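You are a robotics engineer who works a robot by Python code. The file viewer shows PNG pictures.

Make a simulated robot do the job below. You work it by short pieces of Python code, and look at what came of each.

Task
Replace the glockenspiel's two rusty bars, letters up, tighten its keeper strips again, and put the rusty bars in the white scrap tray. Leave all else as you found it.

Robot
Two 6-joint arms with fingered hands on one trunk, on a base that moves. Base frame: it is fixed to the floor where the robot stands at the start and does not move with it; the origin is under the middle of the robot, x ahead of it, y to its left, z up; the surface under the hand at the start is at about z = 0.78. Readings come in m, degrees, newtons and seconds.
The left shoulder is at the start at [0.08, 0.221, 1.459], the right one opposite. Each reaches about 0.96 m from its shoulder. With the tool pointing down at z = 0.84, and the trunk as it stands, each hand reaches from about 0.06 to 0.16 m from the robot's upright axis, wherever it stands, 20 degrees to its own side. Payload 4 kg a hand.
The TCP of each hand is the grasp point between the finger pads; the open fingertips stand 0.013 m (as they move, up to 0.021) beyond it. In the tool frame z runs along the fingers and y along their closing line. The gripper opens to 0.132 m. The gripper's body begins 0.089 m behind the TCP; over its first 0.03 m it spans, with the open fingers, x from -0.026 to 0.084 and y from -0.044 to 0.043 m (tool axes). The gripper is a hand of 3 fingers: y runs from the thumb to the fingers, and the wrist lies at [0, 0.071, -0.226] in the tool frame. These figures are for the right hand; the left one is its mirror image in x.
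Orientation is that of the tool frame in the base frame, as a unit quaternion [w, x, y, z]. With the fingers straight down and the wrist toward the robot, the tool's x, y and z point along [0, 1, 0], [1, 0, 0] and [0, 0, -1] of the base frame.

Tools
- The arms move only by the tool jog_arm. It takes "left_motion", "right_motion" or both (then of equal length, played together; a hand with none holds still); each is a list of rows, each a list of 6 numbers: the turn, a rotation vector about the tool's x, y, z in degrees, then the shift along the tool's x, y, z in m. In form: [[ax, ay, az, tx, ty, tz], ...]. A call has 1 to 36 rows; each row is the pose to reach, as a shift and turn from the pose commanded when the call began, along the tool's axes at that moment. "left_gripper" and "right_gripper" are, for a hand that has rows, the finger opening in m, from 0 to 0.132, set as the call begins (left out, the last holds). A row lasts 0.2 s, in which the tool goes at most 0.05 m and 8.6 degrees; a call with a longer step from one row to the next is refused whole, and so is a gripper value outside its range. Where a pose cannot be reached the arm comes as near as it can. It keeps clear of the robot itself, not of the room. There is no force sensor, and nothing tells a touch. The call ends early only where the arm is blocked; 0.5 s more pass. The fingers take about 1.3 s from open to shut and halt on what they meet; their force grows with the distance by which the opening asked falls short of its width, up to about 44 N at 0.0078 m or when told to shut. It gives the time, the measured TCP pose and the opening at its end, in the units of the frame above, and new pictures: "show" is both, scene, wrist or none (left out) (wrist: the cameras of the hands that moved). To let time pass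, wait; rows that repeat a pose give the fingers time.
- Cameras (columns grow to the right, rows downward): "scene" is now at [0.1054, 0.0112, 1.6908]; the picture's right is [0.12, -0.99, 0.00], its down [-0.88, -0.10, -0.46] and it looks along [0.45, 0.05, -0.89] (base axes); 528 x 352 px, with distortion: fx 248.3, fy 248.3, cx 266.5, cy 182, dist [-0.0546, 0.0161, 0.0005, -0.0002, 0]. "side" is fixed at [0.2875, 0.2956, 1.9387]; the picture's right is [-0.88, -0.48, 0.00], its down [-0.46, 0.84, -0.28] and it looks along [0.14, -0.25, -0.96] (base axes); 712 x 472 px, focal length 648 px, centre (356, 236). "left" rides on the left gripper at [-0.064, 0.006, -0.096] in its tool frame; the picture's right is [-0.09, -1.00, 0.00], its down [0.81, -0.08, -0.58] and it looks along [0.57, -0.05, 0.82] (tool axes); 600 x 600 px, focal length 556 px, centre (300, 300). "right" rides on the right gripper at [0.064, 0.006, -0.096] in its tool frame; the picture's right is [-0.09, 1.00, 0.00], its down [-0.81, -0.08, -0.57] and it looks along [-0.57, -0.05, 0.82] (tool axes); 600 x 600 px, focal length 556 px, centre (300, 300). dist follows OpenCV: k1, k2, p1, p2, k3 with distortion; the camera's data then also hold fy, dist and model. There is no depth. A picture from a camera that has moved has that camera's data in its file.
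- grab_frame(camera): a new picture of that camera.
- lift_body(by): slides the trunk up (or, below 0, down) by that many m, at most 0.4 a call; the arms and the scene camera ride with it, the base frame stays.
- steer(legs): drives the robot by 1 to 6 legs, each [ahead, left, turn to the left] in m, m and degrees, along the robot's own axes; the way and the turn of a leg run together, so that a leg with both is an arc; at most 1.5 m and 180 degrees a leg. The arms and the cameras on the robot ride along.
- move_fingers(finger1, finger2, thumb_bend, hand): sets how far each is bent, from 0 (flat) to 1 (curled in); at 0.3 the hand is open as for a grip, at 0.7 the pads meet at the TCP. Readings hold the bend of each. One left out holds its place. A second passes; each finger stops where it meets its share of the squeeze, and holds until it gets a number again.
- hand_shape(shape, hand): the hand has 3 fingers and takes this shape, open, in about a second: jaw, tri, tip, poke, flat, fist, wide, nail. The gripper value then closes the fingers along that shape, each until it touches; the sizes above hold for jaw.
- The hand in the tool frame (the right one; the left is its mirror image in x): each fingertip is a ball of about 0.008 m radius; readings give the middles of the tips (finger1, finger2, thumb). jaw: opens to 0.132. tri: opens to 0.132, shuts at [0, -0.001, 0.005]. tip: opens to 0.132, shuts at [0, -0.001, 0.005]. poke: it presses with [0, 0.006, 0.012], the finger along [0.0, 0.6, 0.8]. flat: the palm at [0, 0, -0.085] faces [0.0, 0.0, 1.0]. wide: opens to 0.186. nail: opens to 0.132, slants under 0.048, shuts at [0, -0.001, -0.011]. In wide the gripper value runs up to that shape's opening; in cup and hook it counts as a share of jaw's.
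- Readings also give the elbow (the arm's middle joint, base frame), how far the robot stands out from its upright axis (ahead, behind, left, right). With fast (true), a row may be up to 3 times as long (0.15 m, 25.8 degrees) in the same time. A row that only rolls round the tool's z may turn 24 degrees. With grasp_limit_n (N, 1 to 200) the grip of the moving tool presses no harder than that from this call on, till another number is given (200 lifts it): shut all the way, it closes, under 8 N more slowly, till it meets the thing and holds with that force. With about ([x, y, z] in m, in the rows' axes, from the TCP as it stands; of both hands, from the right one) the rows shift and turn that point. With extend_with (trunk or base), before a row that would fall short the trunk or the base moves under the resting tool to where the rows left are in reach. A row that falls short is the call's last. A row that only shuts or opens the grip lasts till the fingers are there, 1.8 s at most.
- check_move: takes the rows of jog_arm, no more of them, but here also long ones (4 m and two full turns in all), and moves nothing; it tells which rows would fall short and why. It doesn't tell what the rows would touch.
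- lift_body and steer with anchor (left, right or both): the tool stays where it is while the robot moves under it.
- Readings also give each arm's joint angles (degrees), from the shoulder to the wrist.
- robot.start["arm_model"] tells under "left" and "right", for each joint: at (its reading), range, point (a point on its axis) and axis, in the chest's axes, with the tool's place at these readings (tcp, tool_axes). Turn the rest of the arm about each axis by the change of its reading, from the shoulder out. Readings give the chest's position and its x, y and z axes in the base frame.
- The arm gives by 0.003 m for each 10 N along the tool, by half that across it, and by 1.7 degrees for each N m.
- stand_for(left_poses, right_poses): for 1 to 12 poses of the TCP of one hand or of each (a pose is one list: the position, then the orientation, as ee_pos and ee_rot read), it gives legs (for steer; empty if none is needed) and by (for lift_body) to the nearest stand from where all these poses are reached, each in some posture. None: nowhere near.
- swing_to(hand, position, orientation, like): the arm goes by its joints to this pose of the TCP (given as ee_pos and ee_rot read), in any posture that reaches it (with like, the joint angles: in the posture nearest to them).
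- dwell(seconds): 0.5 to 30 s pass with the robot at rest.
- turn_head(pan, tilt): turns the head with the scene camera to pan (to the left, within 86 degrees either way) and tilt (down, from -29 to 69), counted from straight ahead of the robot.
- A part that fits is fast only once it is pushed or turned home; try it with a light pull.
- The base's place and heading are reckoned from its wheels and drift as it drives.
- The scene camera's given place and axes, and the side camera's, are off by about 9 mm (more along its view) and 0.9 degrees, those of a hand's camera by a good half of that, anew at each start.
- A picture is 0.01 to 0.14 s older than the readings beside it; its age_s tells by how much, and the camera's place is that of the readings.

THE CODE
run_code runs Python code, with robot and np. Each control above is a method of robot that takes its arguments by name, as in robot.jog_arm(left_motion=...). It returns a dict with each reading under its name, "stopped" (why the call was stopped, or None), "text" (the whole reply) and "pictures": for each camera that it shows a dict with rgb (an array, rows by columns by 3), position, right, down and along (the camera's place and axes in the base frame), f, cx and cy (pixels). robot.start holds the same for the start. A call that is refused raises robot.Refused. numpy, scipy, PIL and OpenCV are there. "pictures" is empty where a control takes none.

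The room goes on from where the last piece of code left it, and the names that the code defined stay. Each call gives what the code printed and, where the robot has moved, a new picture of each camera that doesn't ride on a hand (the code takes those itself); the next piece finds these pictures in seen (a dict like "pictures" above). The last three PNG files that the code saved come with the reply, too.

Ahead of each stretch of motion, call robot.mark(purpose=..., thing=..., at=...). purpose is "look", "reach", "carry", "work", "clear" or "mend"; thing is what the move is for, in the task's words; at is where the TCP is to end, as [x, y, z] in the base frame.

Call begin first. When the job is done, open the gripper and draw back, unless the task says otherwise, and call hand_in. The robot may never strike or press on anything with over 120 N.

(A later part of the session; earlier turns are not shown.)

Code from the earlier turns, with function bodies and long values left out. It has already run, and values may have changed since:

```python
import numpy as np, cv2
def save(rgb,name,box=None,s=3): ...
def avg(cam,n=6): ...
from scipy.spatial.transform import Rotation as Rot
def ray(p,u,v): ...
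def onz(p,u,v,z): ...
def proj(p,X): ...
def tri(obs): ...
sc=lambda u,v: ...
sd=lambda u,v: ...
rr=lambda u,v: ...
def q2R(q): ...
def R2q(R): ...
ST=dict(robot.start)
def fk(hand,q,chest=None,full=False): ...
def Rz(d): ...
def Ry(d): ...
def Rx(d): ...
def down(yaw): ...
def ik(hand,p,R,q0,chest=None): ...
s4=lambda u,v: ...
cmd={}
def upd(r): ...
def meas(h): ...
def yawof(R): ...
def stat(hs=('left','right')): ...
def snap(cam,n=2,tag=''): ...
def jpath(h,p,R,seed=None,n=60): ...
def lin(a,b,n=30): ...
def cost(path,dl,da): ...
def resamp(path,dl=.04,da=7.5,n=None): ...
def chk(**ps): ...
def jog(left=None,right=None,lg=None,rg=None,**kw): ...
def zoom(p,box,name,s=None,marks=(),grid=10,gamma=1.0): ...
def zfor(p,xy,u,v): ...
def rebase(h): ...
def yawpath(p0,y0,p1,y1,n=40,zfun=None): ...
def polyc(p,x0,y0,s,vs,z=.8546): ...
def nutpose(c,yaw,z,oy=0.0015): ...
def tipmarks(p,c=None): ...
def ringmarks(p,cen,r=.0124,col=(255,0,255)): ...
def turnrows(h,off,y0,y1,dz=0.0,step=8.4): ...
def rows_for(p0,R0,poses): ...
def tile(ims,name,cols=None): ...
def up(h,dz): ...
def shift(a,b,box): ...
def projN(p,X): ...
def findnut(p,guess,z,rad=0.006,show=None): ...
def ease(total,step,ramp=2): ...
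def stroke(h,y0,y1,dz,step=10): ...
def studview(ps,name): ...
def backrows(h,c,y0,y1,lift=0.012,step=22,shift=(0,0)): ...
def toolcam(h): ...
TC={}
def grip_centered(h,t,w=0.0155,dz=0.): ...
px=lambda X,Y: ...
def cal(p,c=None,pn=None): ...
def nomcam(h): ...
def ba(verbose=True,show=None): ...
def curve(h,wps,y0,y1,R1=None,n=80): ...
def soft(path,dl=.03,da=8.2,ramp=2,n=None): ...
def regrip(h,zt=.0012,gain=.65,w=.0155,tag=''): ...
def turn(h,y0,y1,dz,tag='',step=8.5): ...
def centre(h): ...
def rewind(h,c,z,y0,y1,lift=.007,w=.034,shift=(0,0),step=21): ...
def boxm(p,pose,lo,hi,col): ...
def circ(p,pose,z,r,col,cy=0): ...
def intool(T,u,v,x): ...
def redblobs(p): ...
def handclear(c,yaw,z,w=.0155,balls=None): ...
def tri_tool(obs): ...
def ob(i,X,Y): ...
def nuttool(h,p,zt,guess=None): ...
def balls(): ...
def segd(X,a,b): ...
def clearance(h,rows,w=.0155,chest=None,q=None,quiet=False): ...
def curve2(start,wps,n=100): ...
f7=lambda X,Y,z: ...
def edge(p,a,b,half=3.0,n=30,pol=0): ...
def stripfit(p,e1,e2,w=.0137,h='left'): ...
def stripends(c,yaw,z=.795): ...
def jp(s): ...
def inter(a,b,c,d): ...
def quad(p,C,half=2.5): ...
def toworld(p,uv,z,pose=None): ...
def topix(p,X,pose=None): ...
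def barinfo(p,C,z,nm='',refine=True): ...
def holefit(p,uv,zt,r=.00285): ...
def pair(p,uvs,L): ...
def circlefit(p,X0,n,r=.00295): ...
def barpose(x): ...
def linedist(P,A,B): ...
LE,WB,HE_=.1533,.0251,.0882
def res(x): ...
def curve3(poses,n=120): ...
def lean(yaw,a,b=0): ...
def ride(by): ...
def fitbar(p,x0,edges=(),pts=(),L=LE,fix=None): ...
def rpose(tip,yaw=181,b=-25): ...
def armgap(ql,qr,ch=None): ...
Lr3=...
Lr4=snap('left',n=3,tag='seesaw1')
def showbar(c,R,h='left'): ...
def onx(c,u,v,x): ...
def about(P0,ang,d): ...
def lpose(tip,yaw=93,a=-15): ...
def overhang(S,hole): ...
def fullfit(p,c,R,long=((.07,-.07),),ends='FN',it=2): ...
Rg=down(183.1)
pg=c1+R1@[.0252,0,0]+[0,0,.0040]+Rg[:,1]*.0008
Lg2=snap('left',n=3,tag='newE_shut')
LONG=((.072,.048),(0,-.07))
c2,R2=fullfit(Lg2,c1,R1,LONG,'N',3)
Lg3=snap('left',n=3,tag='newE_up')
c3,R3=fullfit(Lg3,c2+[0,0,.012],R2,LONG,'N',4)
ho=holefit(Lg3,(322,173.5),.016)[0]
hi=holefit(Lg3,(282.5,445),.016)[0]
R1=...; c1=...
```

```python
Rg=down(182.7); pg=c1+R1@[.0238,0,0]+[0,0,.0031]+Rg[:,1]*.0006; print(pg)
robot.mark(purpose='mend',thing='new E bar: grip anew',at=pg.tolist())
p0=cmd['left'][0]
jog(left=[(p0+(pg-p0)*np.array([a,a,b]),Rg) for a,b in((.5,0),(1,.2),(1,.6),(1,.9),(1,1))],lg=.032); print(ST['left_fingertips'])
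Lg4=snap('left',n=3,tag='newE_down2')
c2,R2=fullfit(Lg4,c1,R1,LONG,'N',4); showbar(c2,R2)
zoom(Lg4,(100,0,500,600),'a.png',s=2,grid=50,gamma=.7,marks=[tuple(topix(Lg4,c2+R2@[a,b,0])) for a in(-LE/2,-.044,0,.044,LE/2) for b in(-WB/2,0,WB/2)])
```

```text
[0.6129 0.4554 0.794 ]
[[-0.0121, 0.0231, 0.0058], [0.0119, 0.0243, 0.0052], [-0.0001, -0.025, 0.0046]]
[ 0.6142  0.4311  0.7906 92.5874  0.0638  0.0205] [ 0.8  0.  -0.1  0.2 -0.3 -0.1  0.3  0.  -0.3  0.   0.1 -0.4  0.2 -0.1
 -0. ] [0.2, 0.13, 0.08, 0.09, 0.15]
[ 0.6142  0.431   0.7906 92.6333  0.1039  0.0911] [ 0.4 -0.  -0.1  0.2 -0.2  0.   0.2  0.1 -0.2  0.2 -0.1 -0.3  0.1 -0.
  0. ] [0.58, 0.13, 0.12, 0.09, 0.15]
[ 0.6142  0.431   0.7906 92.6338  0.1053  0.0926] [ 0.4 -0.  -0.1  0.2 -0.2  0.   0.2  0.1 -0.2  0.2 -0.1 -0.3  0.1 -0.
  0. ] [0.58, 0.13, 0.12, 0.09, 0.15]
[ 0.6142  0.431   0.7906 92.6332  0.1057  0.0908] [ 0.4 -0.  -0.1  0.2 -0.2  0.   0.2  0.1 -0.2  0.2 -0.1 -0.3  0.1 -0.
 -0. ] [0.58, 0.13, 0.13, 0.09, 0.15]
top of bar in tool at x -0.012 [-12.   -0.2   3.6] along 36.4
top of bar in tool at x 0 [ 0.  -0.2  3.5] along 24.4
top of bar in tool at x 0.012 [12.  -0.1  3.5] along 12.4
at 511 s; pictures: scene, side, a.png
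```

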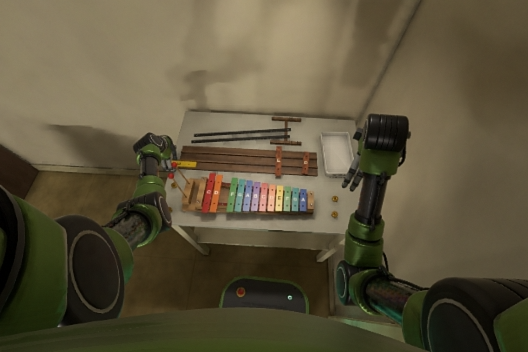

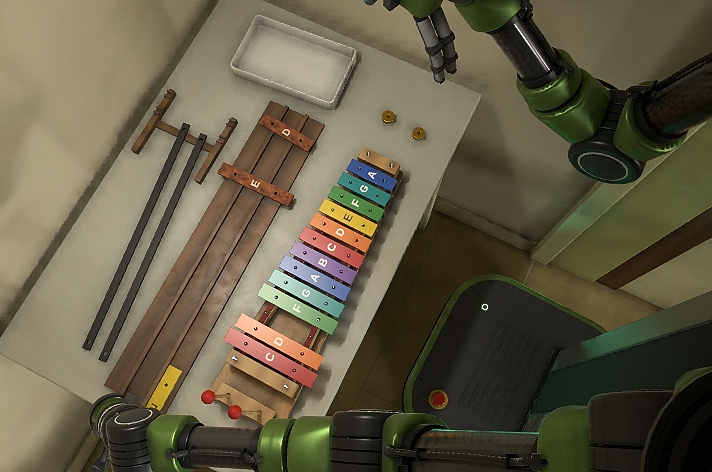

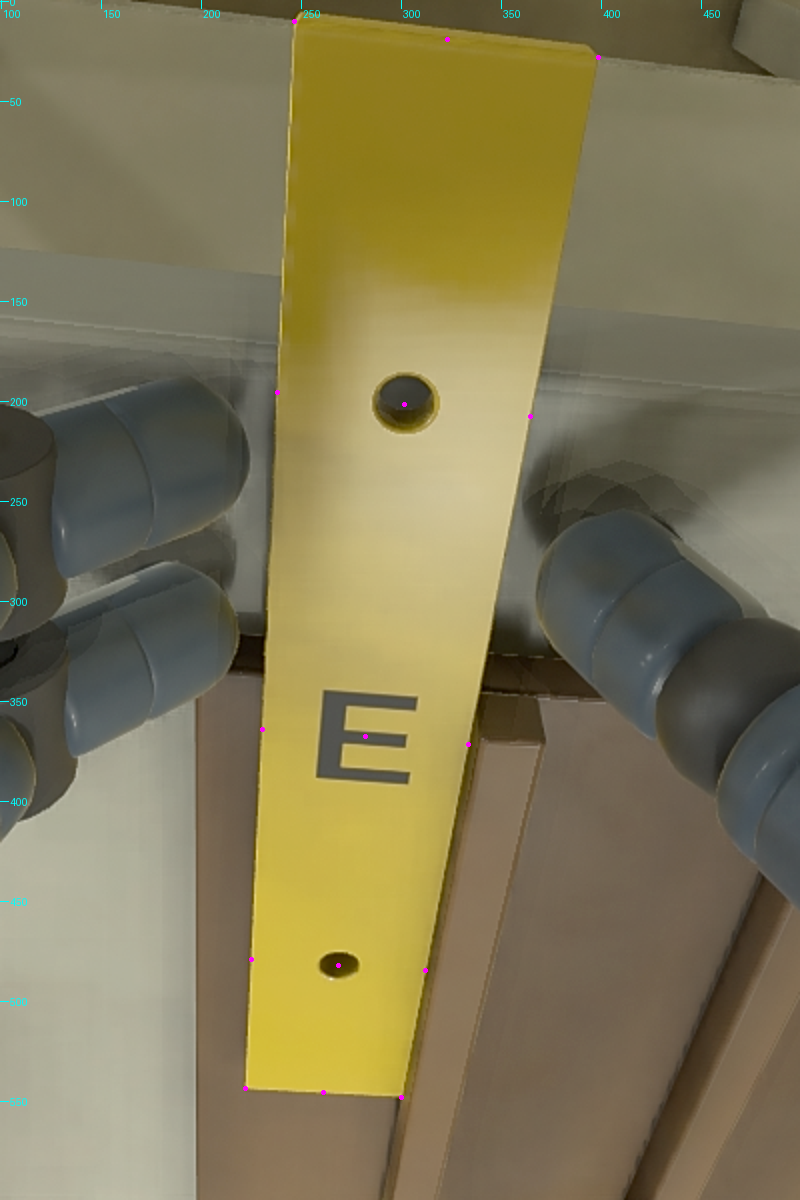

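```python
pg=pg+[0,-.0003,-.0005]
jog(left=[(pg,Rg)]*2,lg=.019,grasp_limit_n=7); print(ST['time'],ST['left_fingertips'])
Lg5=snap('left',n=3,tag='newE_shut2')
import io,contextlib
def qfit(*a,**k):
    b=io.StringIO()
    with contextlib.redirect_stdout(b): o=fullfit(*a,**k)
    print(b.getvalue().strip().split('\n[')[-1].replace('\n',' ')); return o
c3,R3=qfit(Lg5,c2,R2,LONG,'N',6); showbar(c3,R3)
jog(left=[(pg,Rg)]*2,grasp_limit_n=11); print(ST['time'],ST['left_fingertips'])
Lg6=snap('left',n=3,tag='newE_shut3')
c4,R4=qfit(Lg6,c3,R3,LONG,'N',6); showbar(c4,R4)
tile([zoom(p,(150,100,450,600),None,s=2,grid=50,gamma=.7,marks=[tuple(topix(p,c_+R_@[a,b,0])) for a in(-LE/2,-.044,0,.044,LE/2) for b in(-WB/2,0,WB/2)]) for p,c_,R_ in((Lg5,c3,R3),(Lg6,c4,R4))],'a.png')
```

```text
512.3 [[-0.0122, 0.0194, 0.0047], [0.0123, 0.0196, 0.0048], [0.0, -0.0199, 0.0045]]
 0.6144  0.4304  0.7904 92.0415  0.122   0.2224] [-0.4 -0.1 -0.2  0.2 -0.1  0.2  0.2  0.2 -0.1  0.3  0.1 -0.3 -0.   0.1   0. ] [0.63, 0.12, 0.11, 0.08, 0.14]
top of bar in tool at x -0.012 [-12.   -0.7   3.2] along 36.7
top of bar in tool at x 0 [ 0.  -0.6  3.2] along 24.7
top of bar in tool at x 0.012 [12.  -0.4  3.1] along 12.7
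512.9 [[-0.0115, 0.0187, 0.0044], [0.0123, 0.0196, 0.0048], [0.0003, -0.0184, 0.0028]]
 0.6143  0.4304  0.7908 92.0087  0.142  -0.6164] [ 0.5  0.  -0.2  0.1 -0.3  0.1  0.2  0.1 -0.3  0.2 -0.  -0.3  0.1 -0.1  -0. ] [0.6, 0.15, 0.14, 0.08, 0.14]
top of bar in tool at x -0.012 [-12.   -0.7   2.9] along 36.7
top of bar in tool at x 0 [ 0.  -0.5  2.8] along 24.7
top of bar in tool at x 0.012 [12.  -0.4  2.8] along 12.7
at 513 s; pictures: scene, side, a.png
```

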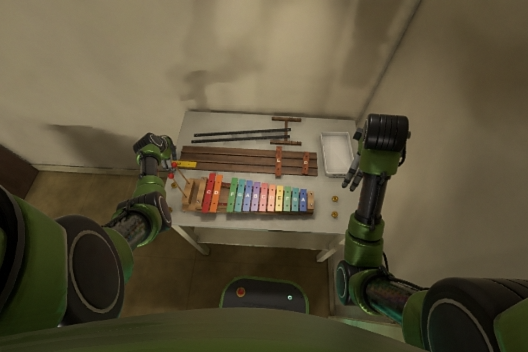

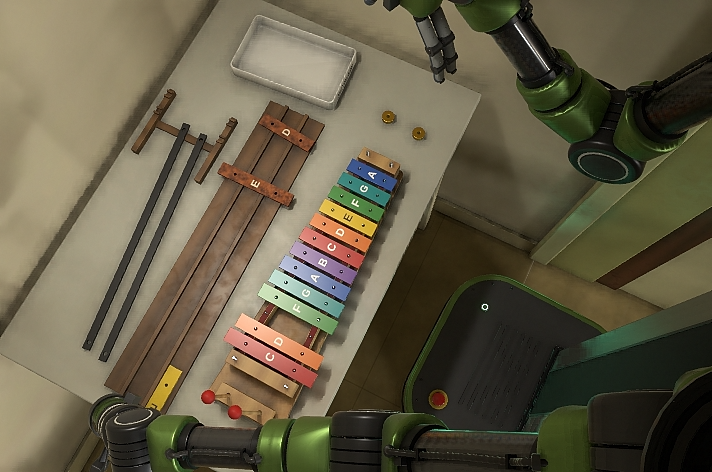

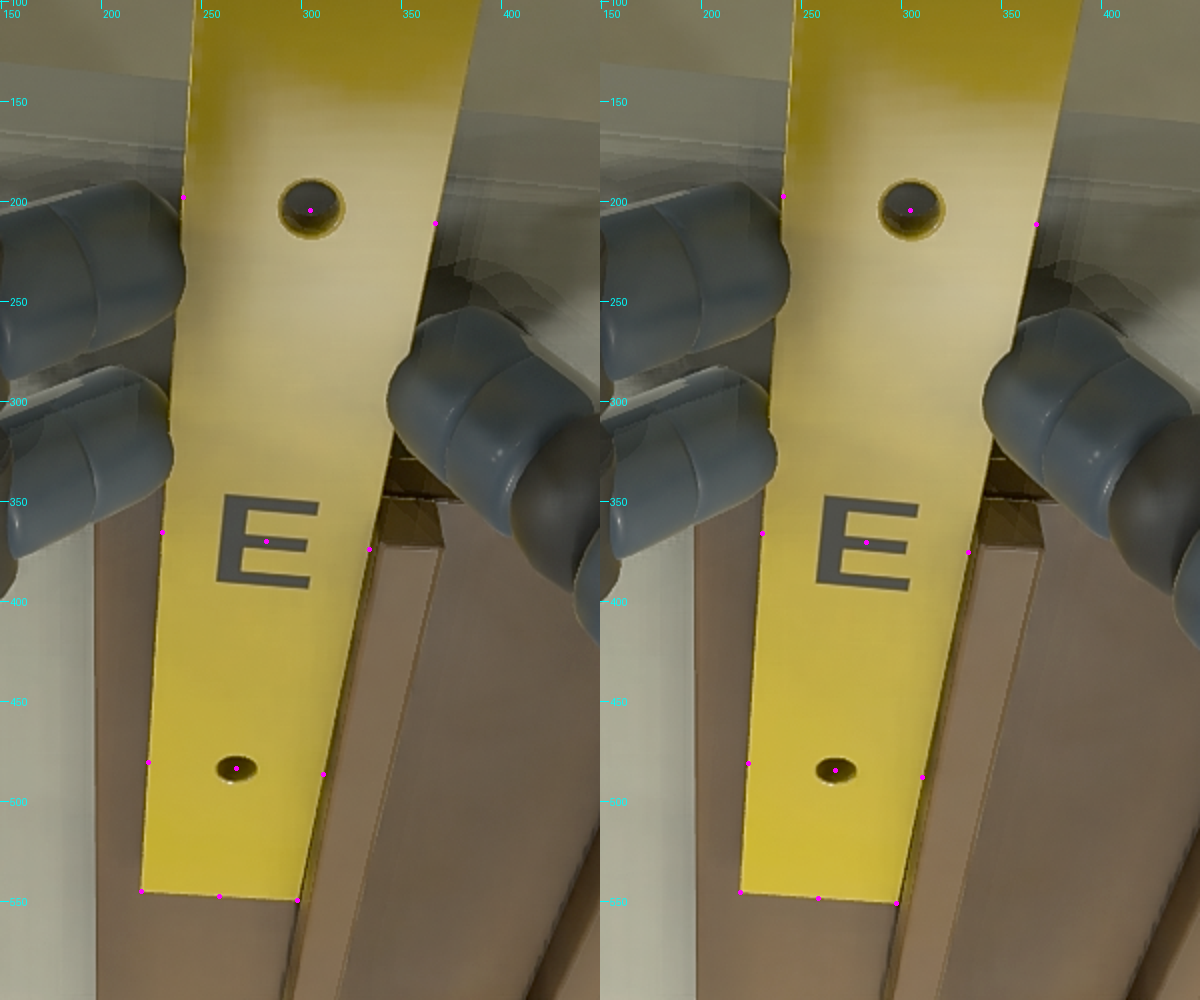

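```python
robot.mark(purpose='carry',thing='new E bar',at=[.504,.2015,.845])
jog(left=[(pg+[-d*.25,0,d],Rg) for d in(.0015,.004,.0065,.008)]); stat(('left',)); print(ST['left_fingertips'])
Lg7=snap('left',n=3,tag='newE_up2')
c5,R5=qfit(Lg7,c4+[-.002,0,.008],R4,LONG,'N',8); showbar(c5,R5)
zoom(Lg7,(100,0,500,600),'a.png',s=2,grid=50,gamma=.7,marks=[tuple(topix(Lg7,c5+R5@[a,b,0])) for a in(-LE/2,-.044,0,.044,LE/2) for b in(-WB/2,0,WB/2)])
```

```text
left p [0.6088 0.4578 0.8011] yaw -177.2 z [ 0.0042  0.0015 -1.    ] w 0.0231 bend [0.64, 0.64, 0.63] q [27.0, 24.7, 0.0, 50.3, 24.3, -39.8, 142.0]
    meas-cmd mm [-2.1  2.7 -0.4] deg [ 0.1 -0.2  0.1]
t 514.1 chest [0.0036, 0.0016, 1.479] base [0.0001, -0.0014, -0.0]
[[-0.0115, 0.0187, 0.0044], [0.0124, 0.018, 0.0049], [0.0004, -0.0195, 0.0025]]
  0.6123   0.4309   0.7977  92.1171  -3.2032 -12.9131] [-0.9 -0.7 -1.3  2.8  0.4  0.4  0.5  0.3 -0.2  0.2 -0.1  0.1  0.6  1.6  -0.3] [0.57, 0.15, 0.22, 0.1, 1.26]
top of bar in tool at x -0.012 [-12.   -0.6   1.8] along 36.3
top of bar in tool at x 0 [ 0.  -0.5  2.4] along 24.3
top of bar in tool at x 0.012 [12.  -0.4  3.1] along 12.3
at 514 s; pictures: scene, side, a.png
```

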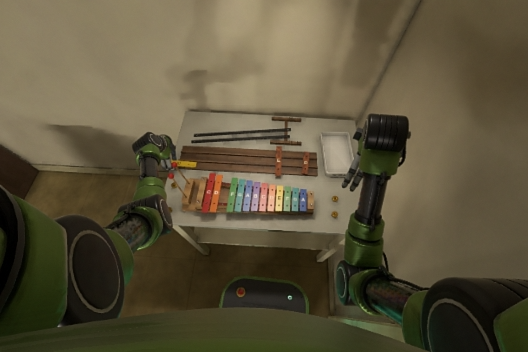

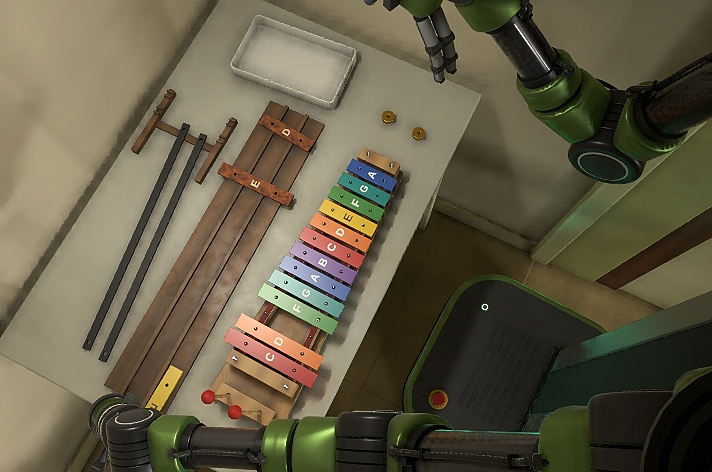

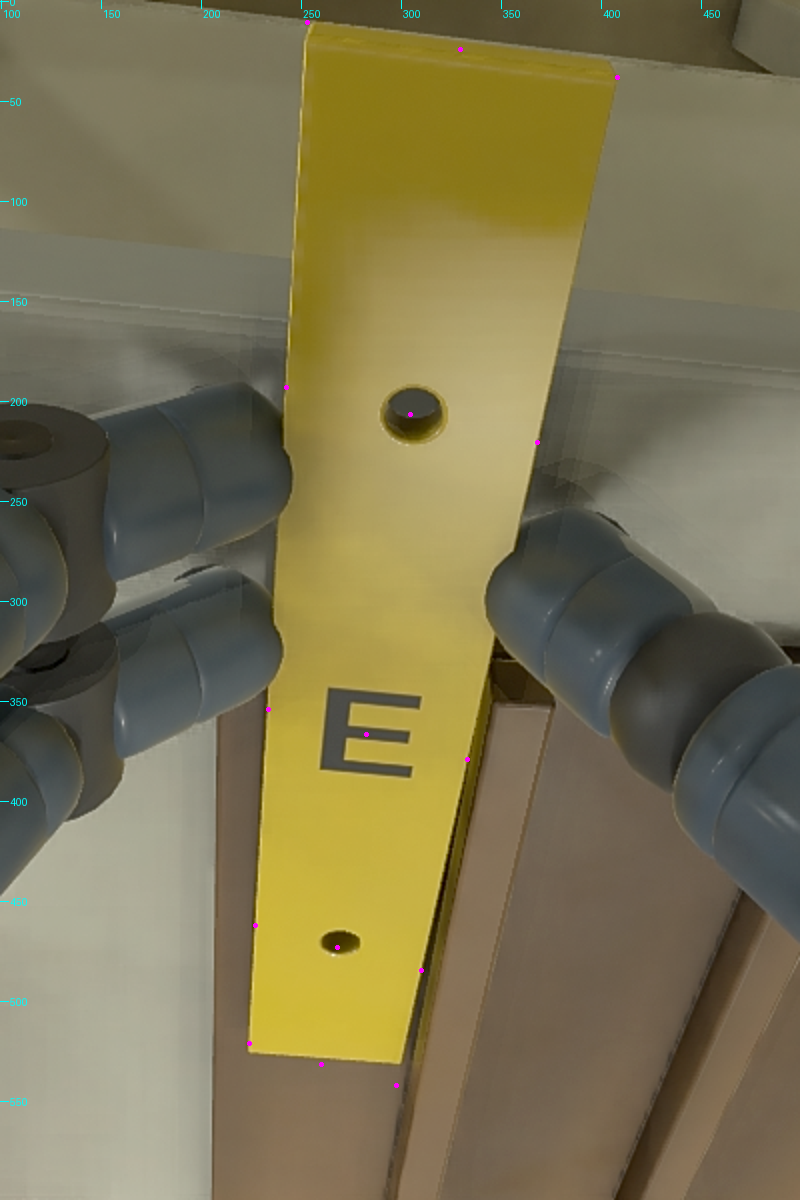

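```python
def manfit(p,x0,ho,hi,N,longp,longm,zo=.002,zi=.008):
    ho=holefit(p,ho,zo)[0]; hi=holefit(p,hi,zi)[0]
    E=[(a,b,'+') for a,b in longp]+[(a,b,'-') for a,b in longm]+([(N[0],N[1],'N')] if N else [])
    c,R=fitbar(p,x0,E,[(ho,(HE_/2,0)),(hi,(-HE_/2,0))],fix={5:(0,.3)}); showbar(c,R); print('ends top',[np.round(c+R@[a,0,0],4) for a in(LE/2,-LE/2)]); return c,R
c5,R5=manfit(Lg7,[.612,.431,.797,92,-4,0],(306.5,206.5),(269.5,471),((229,526),(295,531)),[((252,30),(243,185)),((232,360),(224,518))],[((406,50),(364,235)),((341,340),(302,524))])
```

```text
[ 0.6127  0.4305  0.7968 92.1253 -3.5869 -0.7197] [ 0.6 -0.  -0.   0.2 -0.4  0.1  0.3  0.1 -0.1  0.1 -0.3 -0.4  0.1 -0.
 -0.2] [0.59, 0.14, 0.23, 0.09, 0.13]
top of bar in tool at x -0.012 [-12.   -1.    2.4] along 36.7
top of bar in tool at x 0 [ 0.  -0.8  3.2] along 24.7
top of bar in tool at x 0.012 [12.  -0.7  4. ] along 12.7
ends top [array([0.6098, 0.5069, 0.8016]), array([0.6155, 0.354 , 0.792 ])]
at 514 s; pictures: none, as the robot has not moved
```

```python
p0=cmd['left'][0]
jog(left=[(p0+[0,-d*.3,d],Rg) for d in(.002,.006,.010,.012)]); print(ST['time'],ST['left_fingertips'])
Lg8=snap('left',n=3,tag='newE_up3')
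c6,R6=manfit(Lg8,[.612,.428,.809,92,-4,0],(306.5,206.5),(269.5,471),((229,526),(295,531)),[((252,30),(243,185)),((232,360),(224,518))],[((406,50),(364,235)),((341,340),(302,524))])
tile([zoom(p,(150,150,450,600),None,s=2,grid=50,gamma=.7) for p in(Lg7,Lg8)],'a.png')
```

```text
515.2 [[-0.0115, 0.0187, 0.0044], [0.0124, 0.018, 0.0049], [0.0003, -0.019, 0.0031]]
[ 0.6122  0.4266  0.8087 91.8328 -4.169  -2.486 ] [ 0.  -1.1  5.3  7.2  0.6  0.7 -0.8 -2.2 -1.8 -0.3  1.5 -3.6  3.1  1.8
 -0.7] [0.26, 0.15, 0.15, 1.06, 1.61]
top of bar in tool at x -0.012 [-12.   -0.7   2.1] along 37.0
top of bar in tool at x 0 [ 0.  -0.5  3. ] along 25.0
top of bar in tool at x 0.012 [12.  -0.3  3.9] along 12.9
ends top [array([0.6098, 0.503 , 0.8143]), array([0.6147, 0.3502, 0.8031])]
at 515 s; pictures: scene, side, a.png
```

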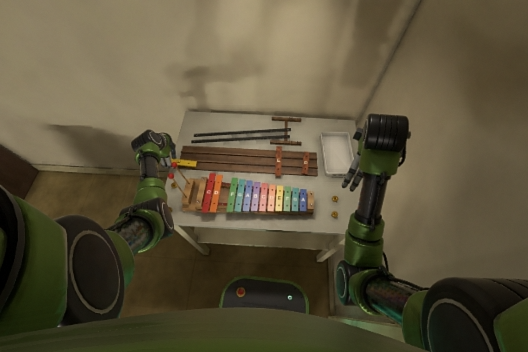

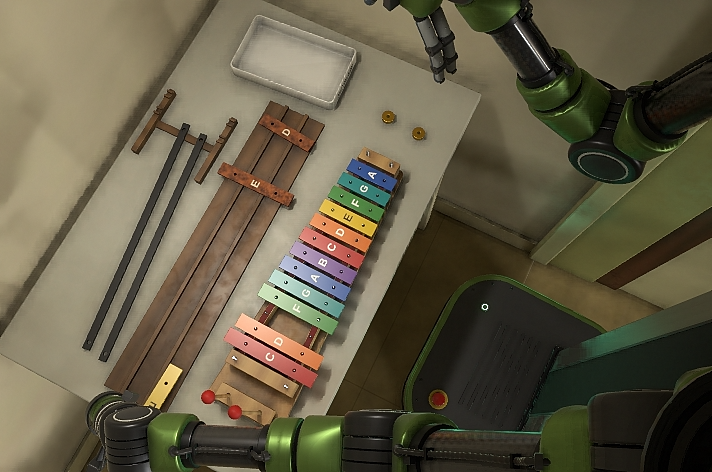

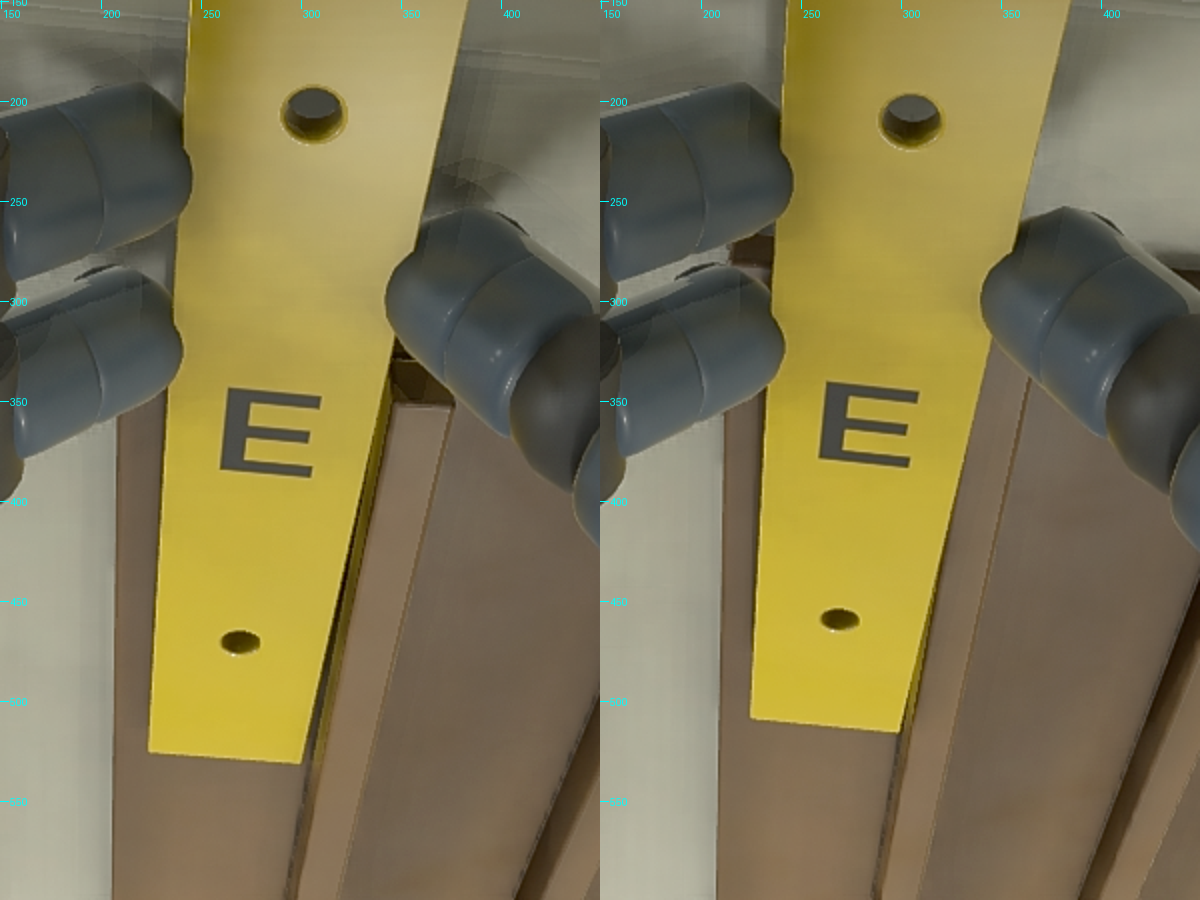

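```python
def trackfit(p,p0,c,R):
    """seed from template matching against picture p0 whose fit was c,R"""
    g0=cv2.cvtColor(p0['rgb'],cv2.COLOR_RGB2GRAY); g=cv2.cvtColor(p['rgb'],cv2.COLOR_RGB2GRAY); P_=[]
    for a,r_ in((HE_/2,22),(0,30),(-HE_/2,16)):
        u,v=topix(p0,c+R@[a,0,0]); iu,iv=int(round(u)),int(round(v)); T=g0[iv-r_:iv+r_+1,iu-r_:iu+r_+1]; m=25
        Wn=g[iv-r_-m:iv+r_+m+1,iu-r_-m:iu+r_+m+1]; M=cv2.matchTemplate(Wn,T,cv2.TM_CCOEFF_NORMED); j,i=np.unravel_index(M.argmax(),M.shape); P_.append(((u+i-m,v+j-m),(a,0)))
    D=p['cmd'][1]@p0['cmd'][1].T; c=p['cmd'][0]+D@(c-p0['cmd'][0]); R=D@R; e=Rot.from_matrix(R).as_euler('ZYX',degrees=True)
    with contextlib.redirect_stdout(io.StringIO()): c,R=fitbar(p,np.r_[c,e],[],P_,fix={5:(e[2],3),2:(c[2],300)})
    c,R=qfit(p,c,R,LONG,'N',4); showbar(c,R); print('ends top',[np.round(c+R@[a,0,0],4) for a in(LE/2,-LE/2)]); return c,R
c6,R6=manfit(Lg8,[.612,.428,.809,92,-6,0],(305,209.5),(269.5,459),((230,509),(294,515)),[((250,40),(241,185)),((232,360),(225.5,502))],[((405,60),(362,235)),((340,340),(301,508))])
upd(robot.dwell(seconds=1.0))
Lg9=snap('left',n=3,tag='newE_up4'); c7,R7=trackfit(Lg9,Lg8,c6,R6); print(ST['left_fingertips'])
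```

```text
[ 0.6124  0.4269  0.8074 92.0462 -6.8275 -1.5997] [ 0.3 -0.  -0.   0.3 -0.3  0.2  0.2  0.1 -0.3  0.6 -0.4 -0.4 -0.   0.1
 -0.5] [0.52, 0.14, 0.12, 0.09, 0.14]
top of bar in tool at x -0.012 [-12.   -0.8   1.7] along 36.8
top of bar in tool at x 0 [ 0.  -0.6  3.2] along 24.7
top of bar in tool at x 0.012 [12.  -0.5  4.6] along 12.6
ends top [array([0.6097, 0.503 , 0.8165]), array([0.6151, 0.3509, 0.7983])]
 0.6124  0.4269  0.8074 92.0528 -6.8298 -1.8728] [ 0.3 -0.  -0.   0.3 -0.4  0.3  0.3  0.1 -0.2  0.4 -0.4 -0.4  0.1 -0.   0. ] [0.53, 0.16, 0.22, 0.1, 0.14]
top of bar in tool at x -0.012 [-12.   -0.8   1.8] along 36.8
top of bar in tool at x 0 [ 0.  -0.6  3.2] along 24.8
top of bar in tool at x 0.012 [12.  -0.5  4.7] along 12.7
ends top [array([0.6097, 0.503 , 0.8165]), array([0.6152, 0.3509, 0.7983])]
[[-0.0115, 0.0187, 0.0044], [0.0124, 0.018, 0.0049], [0.0003, -0.019, 0.0031]]
at 516 s; pictures: scene, side
```

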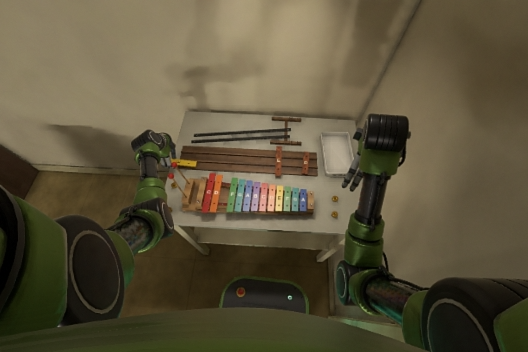

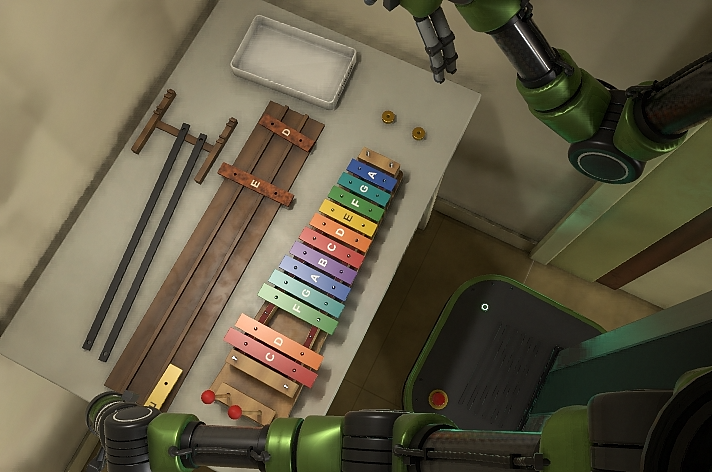

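```python
pH,RH=cmd['left']; BT=(RH.T@(c7-pH),RH.T@R7)   # bar in the tool frame
def barat(pose): p,R=pose; return p+R@BT[0],R@BT[1]
def holes(pose,dz=-.005): c,R=barat(pose); return c+R@[-HE_/2,0,dz],c+R@[HE_/2,0,dz]
def posefor(nearpin,az,z):
    yaw=az+(yawof(RH)-np.degrees(np.arctan2(R7[1,0],R7[0,0])))%360; R=down(yaw); n,f=holes((np.zeros(3),R)); return (np.r_[nearpin[:2],z]-n,R)
hov=posefor(np.array([.4356,.2007]),1.25,.846); yh=yawof(hov[1]); print(hov[0],yh,holes(hov))
path=curve2([*pH,182.7],[(.614,.44,.835,182),(.62,.39,.862,168),(.622,.31,.872,138),(.595,.24,.872,107),(.545,.208,.87,94),(*hov[0],yh)])
rows=soft(path,dl=.016,da=5,ramp=4); print(len(rows))
clearance('left',rows,w=.019,quiet=True)
for g in rows[::3]:
    c,R=barat(g); print(np.round(g[0],3),round(yawof(g[1])),'inner end bottom',np.round(c+R@[-LE/2,0,-.005],3))
if len(rows)<=36: r=chk(left=rows)
```

```text
[0.5033 0.203  0.8624] 91.89716573348556 (array([0.4356, 0.2007, 0.846 ]), array([0.5232, 0.2026, 0.8565]))
28
worst mm 34.3 ('wrist', 0) ik err 0.0
[0.611 0.45  0.816] -177 inner end bottom [0.616 0.35  0.796]
[0.615 0.435 0.84 ] -179 inner end bottom [0.617 0.335 0.82 ]
[0.62  0.393 0.861] 169 inner end bottom [0.6   0.295 0.841]
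[0.621 0.35  0.869] 154 inner end bottom [0.577 0.261 0.849]
[0.622 0.313 0.872] 139 inner end bottom [0.556 0.237 0.852]
[0.616 0.279 0.872] 124 inner end bottom [0.533 0.222 0.852]
[0.599 0.246 0.872] 109 inner end bottom [0.504 0.213 0.852]
[0.564 0.215 0.871] 97 inner end bottom [0.465 0.204 0.851]
[0.522 0.204 0.867] 92 inner end bottom [0.422 0.2   0.846]
[0.503 0.203 0.862] 92 inner end bottom [0.403 0.2   0.842]
every row is in reach
left fingertips at the last pose, as now bent (base frame): [[0.513, 0.224, 0.857], [0.489, 0.223, 0.857], [0.503, 0.186, 0.859]]
at 516 s; pictures: scene, side
```

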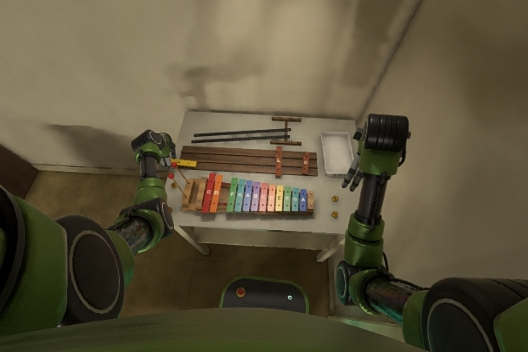

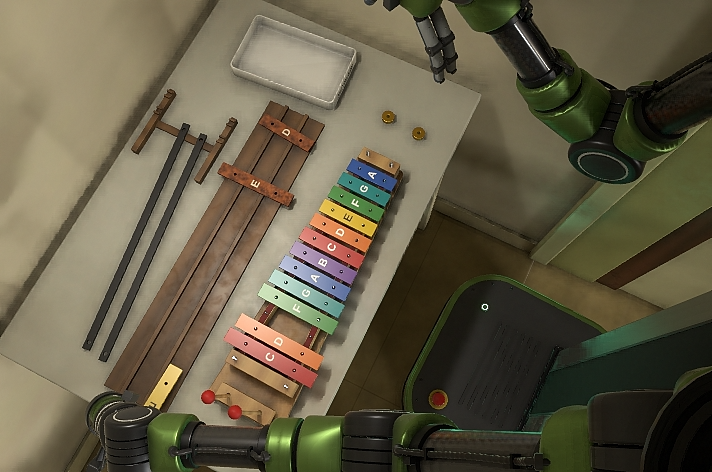

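```python
robot.mark(purpose='carry',thing='new E bar',at=[.5033,.203,.845])
jog(left=rows); stat(('left',)); print(ST['left_fingertips'],balls())
Lk0=snap('left',n=3,tag='newE_over'); zoom(Lk0,(0,0,600,600),'a.png',s=2,grid=50,gamma=.7)
c8,R8=trackfit(Lk0,Lg9,c7,R7)
```

```text
left p [0.502  0.2043 0.8628] yaw 92.1 z [ 0.0039  0.0061 -1.    ] w 0.0227 bend [0.64, 0.64, 0.63] q [7.4, 5.8, 0.0, 87.0, 39.8, -95.3, 87.4]
    meas-cmd mm [-1.3  1.3  0.4] deg [ 0.3 -0.2  0.2]
t 522.9 chest [0.0039, 0.0006, 1.4782] base [0.0001, -0.0014, -0.0]
[[-0.0115, 0.0187, 0.0044], [0.0124, 0.018, 0.0049], [-0.0001, -0.0189, 0.0037]] [(207.8, 396.7), (234.5, 411.8)]
 0.4791  0.2012  0.8561  1.6268 -7.7289 -0.668 ] [-0.1 -0.   0.2 -0.1 -0.1 -0.   0.3 -0.1  0.2 -0.1 -0.1 -0.1 -0.1 -0.1   0. ] [0.14, 0.21, 0.08, 0.07, 0.17]
top of bar in tool at x -0.012 [-12.   -1.1   1.4] along 36.6
top of bar in tool at x 0 [ 0.  -1.1  3. ] along 24.5
top of bar in tool at x 0.012 [12.  -1.   4.6] along 12.4
ends top [array([0.555 , 0.2034, 0.8664]), array([0.4031, 0.1991, 0.8458])]
at 523 s; pictures: scene, side, a.png
```

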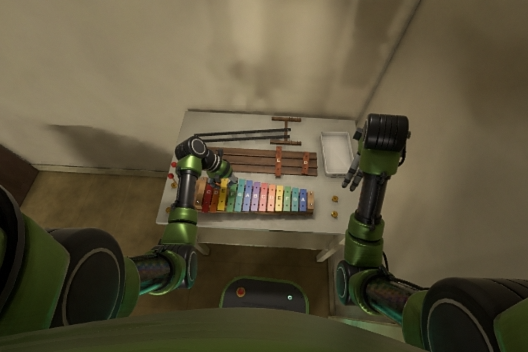

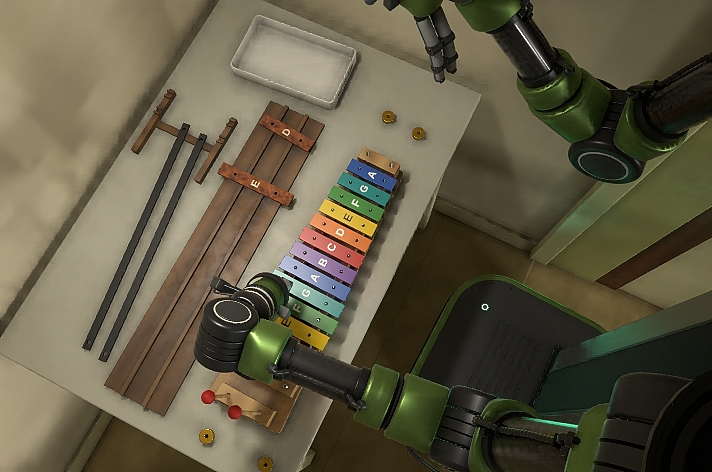

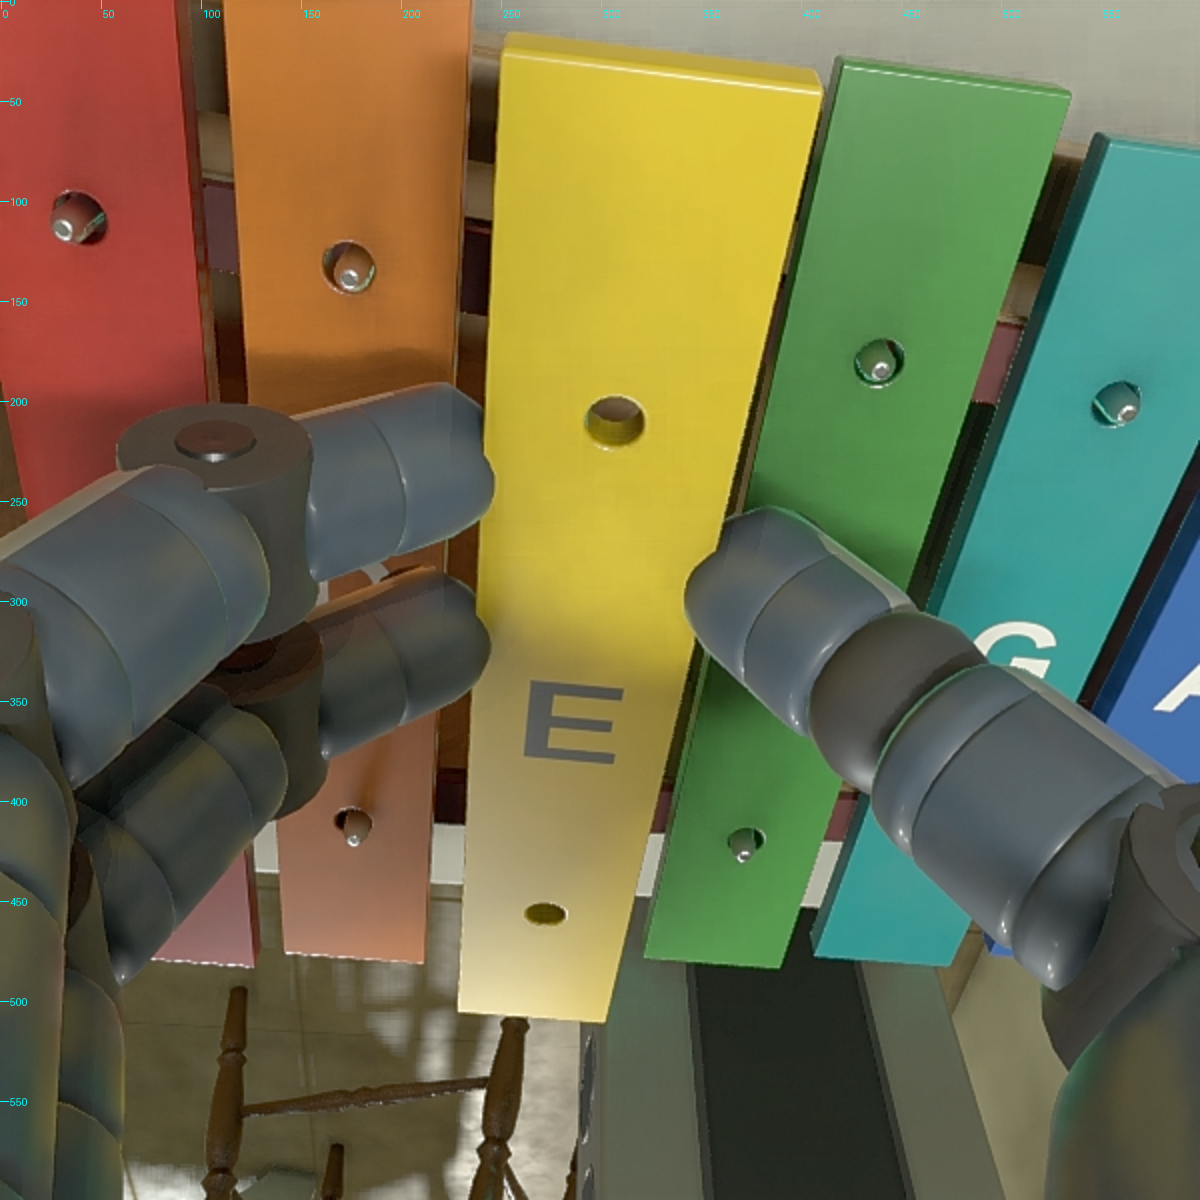

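```python
ZP=.8351
def pins(p,uvs): return np.array([toworld(p,uv,ZP) for uv in uvs])
ref=pins(Lr4,((153.5,140),(437,184),(154.5,480),(379.5,483),(298.5,162),(267,481)))
ref3=pins(Lr3,((169,142),(452,186),(167,482),(391,485),(313.5,164),(279.3,483.3)))
cur=pins(Lk0,((174.5,139),(440.5,185),(177,420),(372,426.5)))
print(np.round(ref,4),np.round(cur,4))
for r_ in(ref,ref3): print('offsets',np.round(r_[4]-r_[:2].mean(0),4),np.round(r_[5]-r_[2:4].mean(0),4),np.linalg.norm(r_[4]-r_[5]))
print('spans',np.linalg.norm(ref[0]-ref[2]),np.linalg.norm(cur[0]-cur[2]),np.linalg.norm(ref[0]-ref[1]),np.linalg.norm(cur[0]-cur[1]),np.linalg.norm(ref[2]-ref[3]),np.linalg.norm(cur[2]-cur[3]))
pf=cur[:2].mean(0)+ref[4]-ref[:2].mean(0); pn=cur[2:].mean(0)+ref[5]-ref[2:4].mean(0)
pH,RH=cmd['left']; R7=R8; BT=(RH.T@(c8-pH),RH.T@R8); n,f=holes(cmd['left'])
print('pins',np.round(pn,4),np.round(pf,4),'holes',np.round(n,4),np.round(f,4))
tile([zoom(Lk0,(u-15,v-15,u+15,v+15),None,s=10,grid=10,marks=[(u,v)]) for u,v in((174,139),(440,185),(177,420),(372,426))],'a.png',4)
```

```text
[[0.5241 0.2336 0.8351]
 [0.5221 0.1711 0.8351]
 [0.4324 0.2315 0.8351]
 [0.4377 0.1689 0.8351]
 [0.5232 0.2023 0.8351]
 [0.4352 0.2004 0.8351]] [[0.5235 0.2326 0.8351]
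 [0.5209 0.1695 0.8351]
 [0.4308 0.231  0.8351]
 [0.4362 0.168  0.8351]]
offsets [ 0.0001 -0.      0.    ] [0.0002 0.0003 0.    ] 0.08807468820524711
offsets [0.0001 0.     0.    ] [0.0001 0.0002 0.    ] 0.08850471961079179
spans 0.09178212924364408 0.09270906045566507 0.06252748265510381 0.06320936813237252 0.06284505049624499 0.06326778279862891
pins [0.4336 0.1997 0.8351] [0.5223 0.201  0.8351] holes [0.4361 0.1999 0.8452] [0.5234 0.2024 0.8571]
at 523 s; pictures: a.png
```

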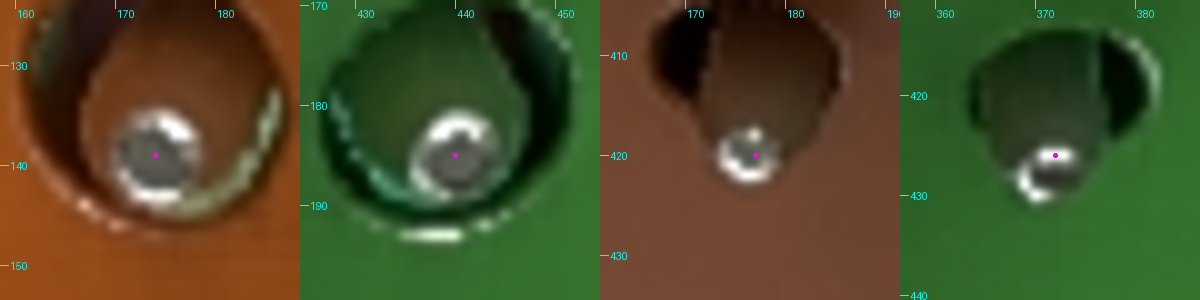

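```python
def pinsfit(p,uvs):
    z=ZP; tgt=(np.linalg.norm(ref[0]-ref[2])+np.linalg.norm(ref[1]-ref[3]))*1.001
    cz=(p['cmd'][0]+p['cmd'][1]@TC[p['cam']]['position'])[2]
    for _ in range(5):
        W=np.array([toworld(p,uv,z) for uv in uvs]); z=cz+(z-cz)*tgt/(np.linalg.norm(W[0]-W[2])+np.linalg.norm(W[1]-W[3]))
    pf=W[:2].mean(0)+[.0001,0,0]; pn=W[2:4].mean(0)+[.0001,.0002,0]; return pn,pf
UV0=((174,139.2),(440,185),(176.5,420),(371.3,427.8))
pn,pf=pinsfit(Lk0,UV0); az=np.degrees(np.arctan2(*(pf-pn)[1::-1])); print(np.round(pn,4),np.round(pf,4),az)
g=posefor(pn+[.0004,0,0],az,pn[2]+.002); print(g[0],yawof(g[1]),np.round(holes(g),4))
rows=soft(curve3([cmd['left'],((g[0]*.8+cmd['left'][0]*.2)+[0,0,.002],g[1]),g]),dl=.003,da=1,ramp=1); print(len(rows))
jog(left=rows); stat(('left',))
Lk1=snap('left',n=3,tag='newE_over2')
def tracks(p,p0,uvs,z=ZP,r_=14):
    g0=cv2.cvtColor(p0['rgb'],cv2.COLOR_RGB2GRAY); g=cv2.cvtColor(p['rgb'],cv2.COLOR_RGB2GRAY); out=[]
    for uv in uvs:
        pr=topix(p,toworld(p0,uv,z)); iu,iv=int(round(uv[0])),int(round(uv[1])); ju,jv=int(round(pr[0])),int(round(pr[1])); m=10; r2=7
        M=cv2.matchTemplate(g[jv-r2-m:jv+r2+m+1,ju-r2-m:ju+r2+m+1],g0[iv-r2:iv+r2+1,iu-r2:iu+r2+1],cv2.TM_CCOEFF_NORMED); M2=cv2.resize(M,None,fx=5,fy=5,interpolation=cv2.INTER_CUBIC); j,i=np.unravel_index(M2.argmax(),M2.shape)
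        out.append((ju-m+(i-2)/5+uv[0]-iu,jv-m+(j-2)/5+uv[1]-iv))
    return out
UV1=tracks(Lk1,Lk0,UV0); print(np.round(UV1,1))
c9,R9=trackfit(Lk1,Lk0,c8,R8); pH,RH=cmd['left']; R7=R9; BT=(RH.T@(c9-pH),RH.T@R9)
pn,pf=pinsfit(Lk1,UV1); print('pins',np.round(pn,4),np.round(pf,4),'holes',np.round(holes(cmd['left']),4))
zoom(Lk1,(0,0,600,600),'a.png',s=2,grid=50,gamma=.7,marks=[tuple(u) for u in UV1])
```

```text
[0.4344 0.1999 0.8362] [0.5226 0.2013 0.8362] 0.8793155068134044
[0.5021 0.2021 0.8553] 91.14963509255561 [[0.4348 0.1999 0.8382]
 [0.5222 0.2012 0.85  ]]
4
left p [0.5011 0.2041 0.8545] yaw 91.1 z [ 0.004  0.004 -1.   ] w 0.0227 bend [0.64, 0.64, 0.63] q [7.3, 5.9, 0.0, 85.7, 39.7, -94.8, 86.1]
    meas-cmd mm [-1.   2.  -0.8] deg [ 0.2 -0.2 -0. ]
t 524.0 chest [0.004, 0.0007, 1.4782] base [0.0001, -0.0014, -0.0]
[[162.  148. ]
 [442.6 191.6]
 [172.3 436.4]
 [374.5 442.6]]
 0.4778  0.2006  0.8491  0.8842 -7.7219 -0.6288] [-0.1  0.   0.2 -0.1 -0.  -0.1  0.2 -0.1  0.1 -0.1 -0.  -0.1 -0.1 -0.1  -0. ] [0.14, 0.16, 0.09, 0.1, 0.15]
top of bar in tool at x -0.012 [-12.   -1.1   1.4] along 36.7
top of bar in tool at x 0 [ 0.  -1.1  3. ] along 24.5
top of bar in tool at x 0.012 [12.  -1.   4.6] along 12.4
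ends top [array([0.5538, 0.2018, 0.8594]), array([0.4019, 0.1994, 0.8388])]
pins [0.4341 0.1999 0.8364] [0.5223 0.2014 0.8364] holes [[0.4348 0.1999 0.8382]
 [0.5222 0.2012 0.85  ]]
at 524 s; pictures: scene, side, a.png
```

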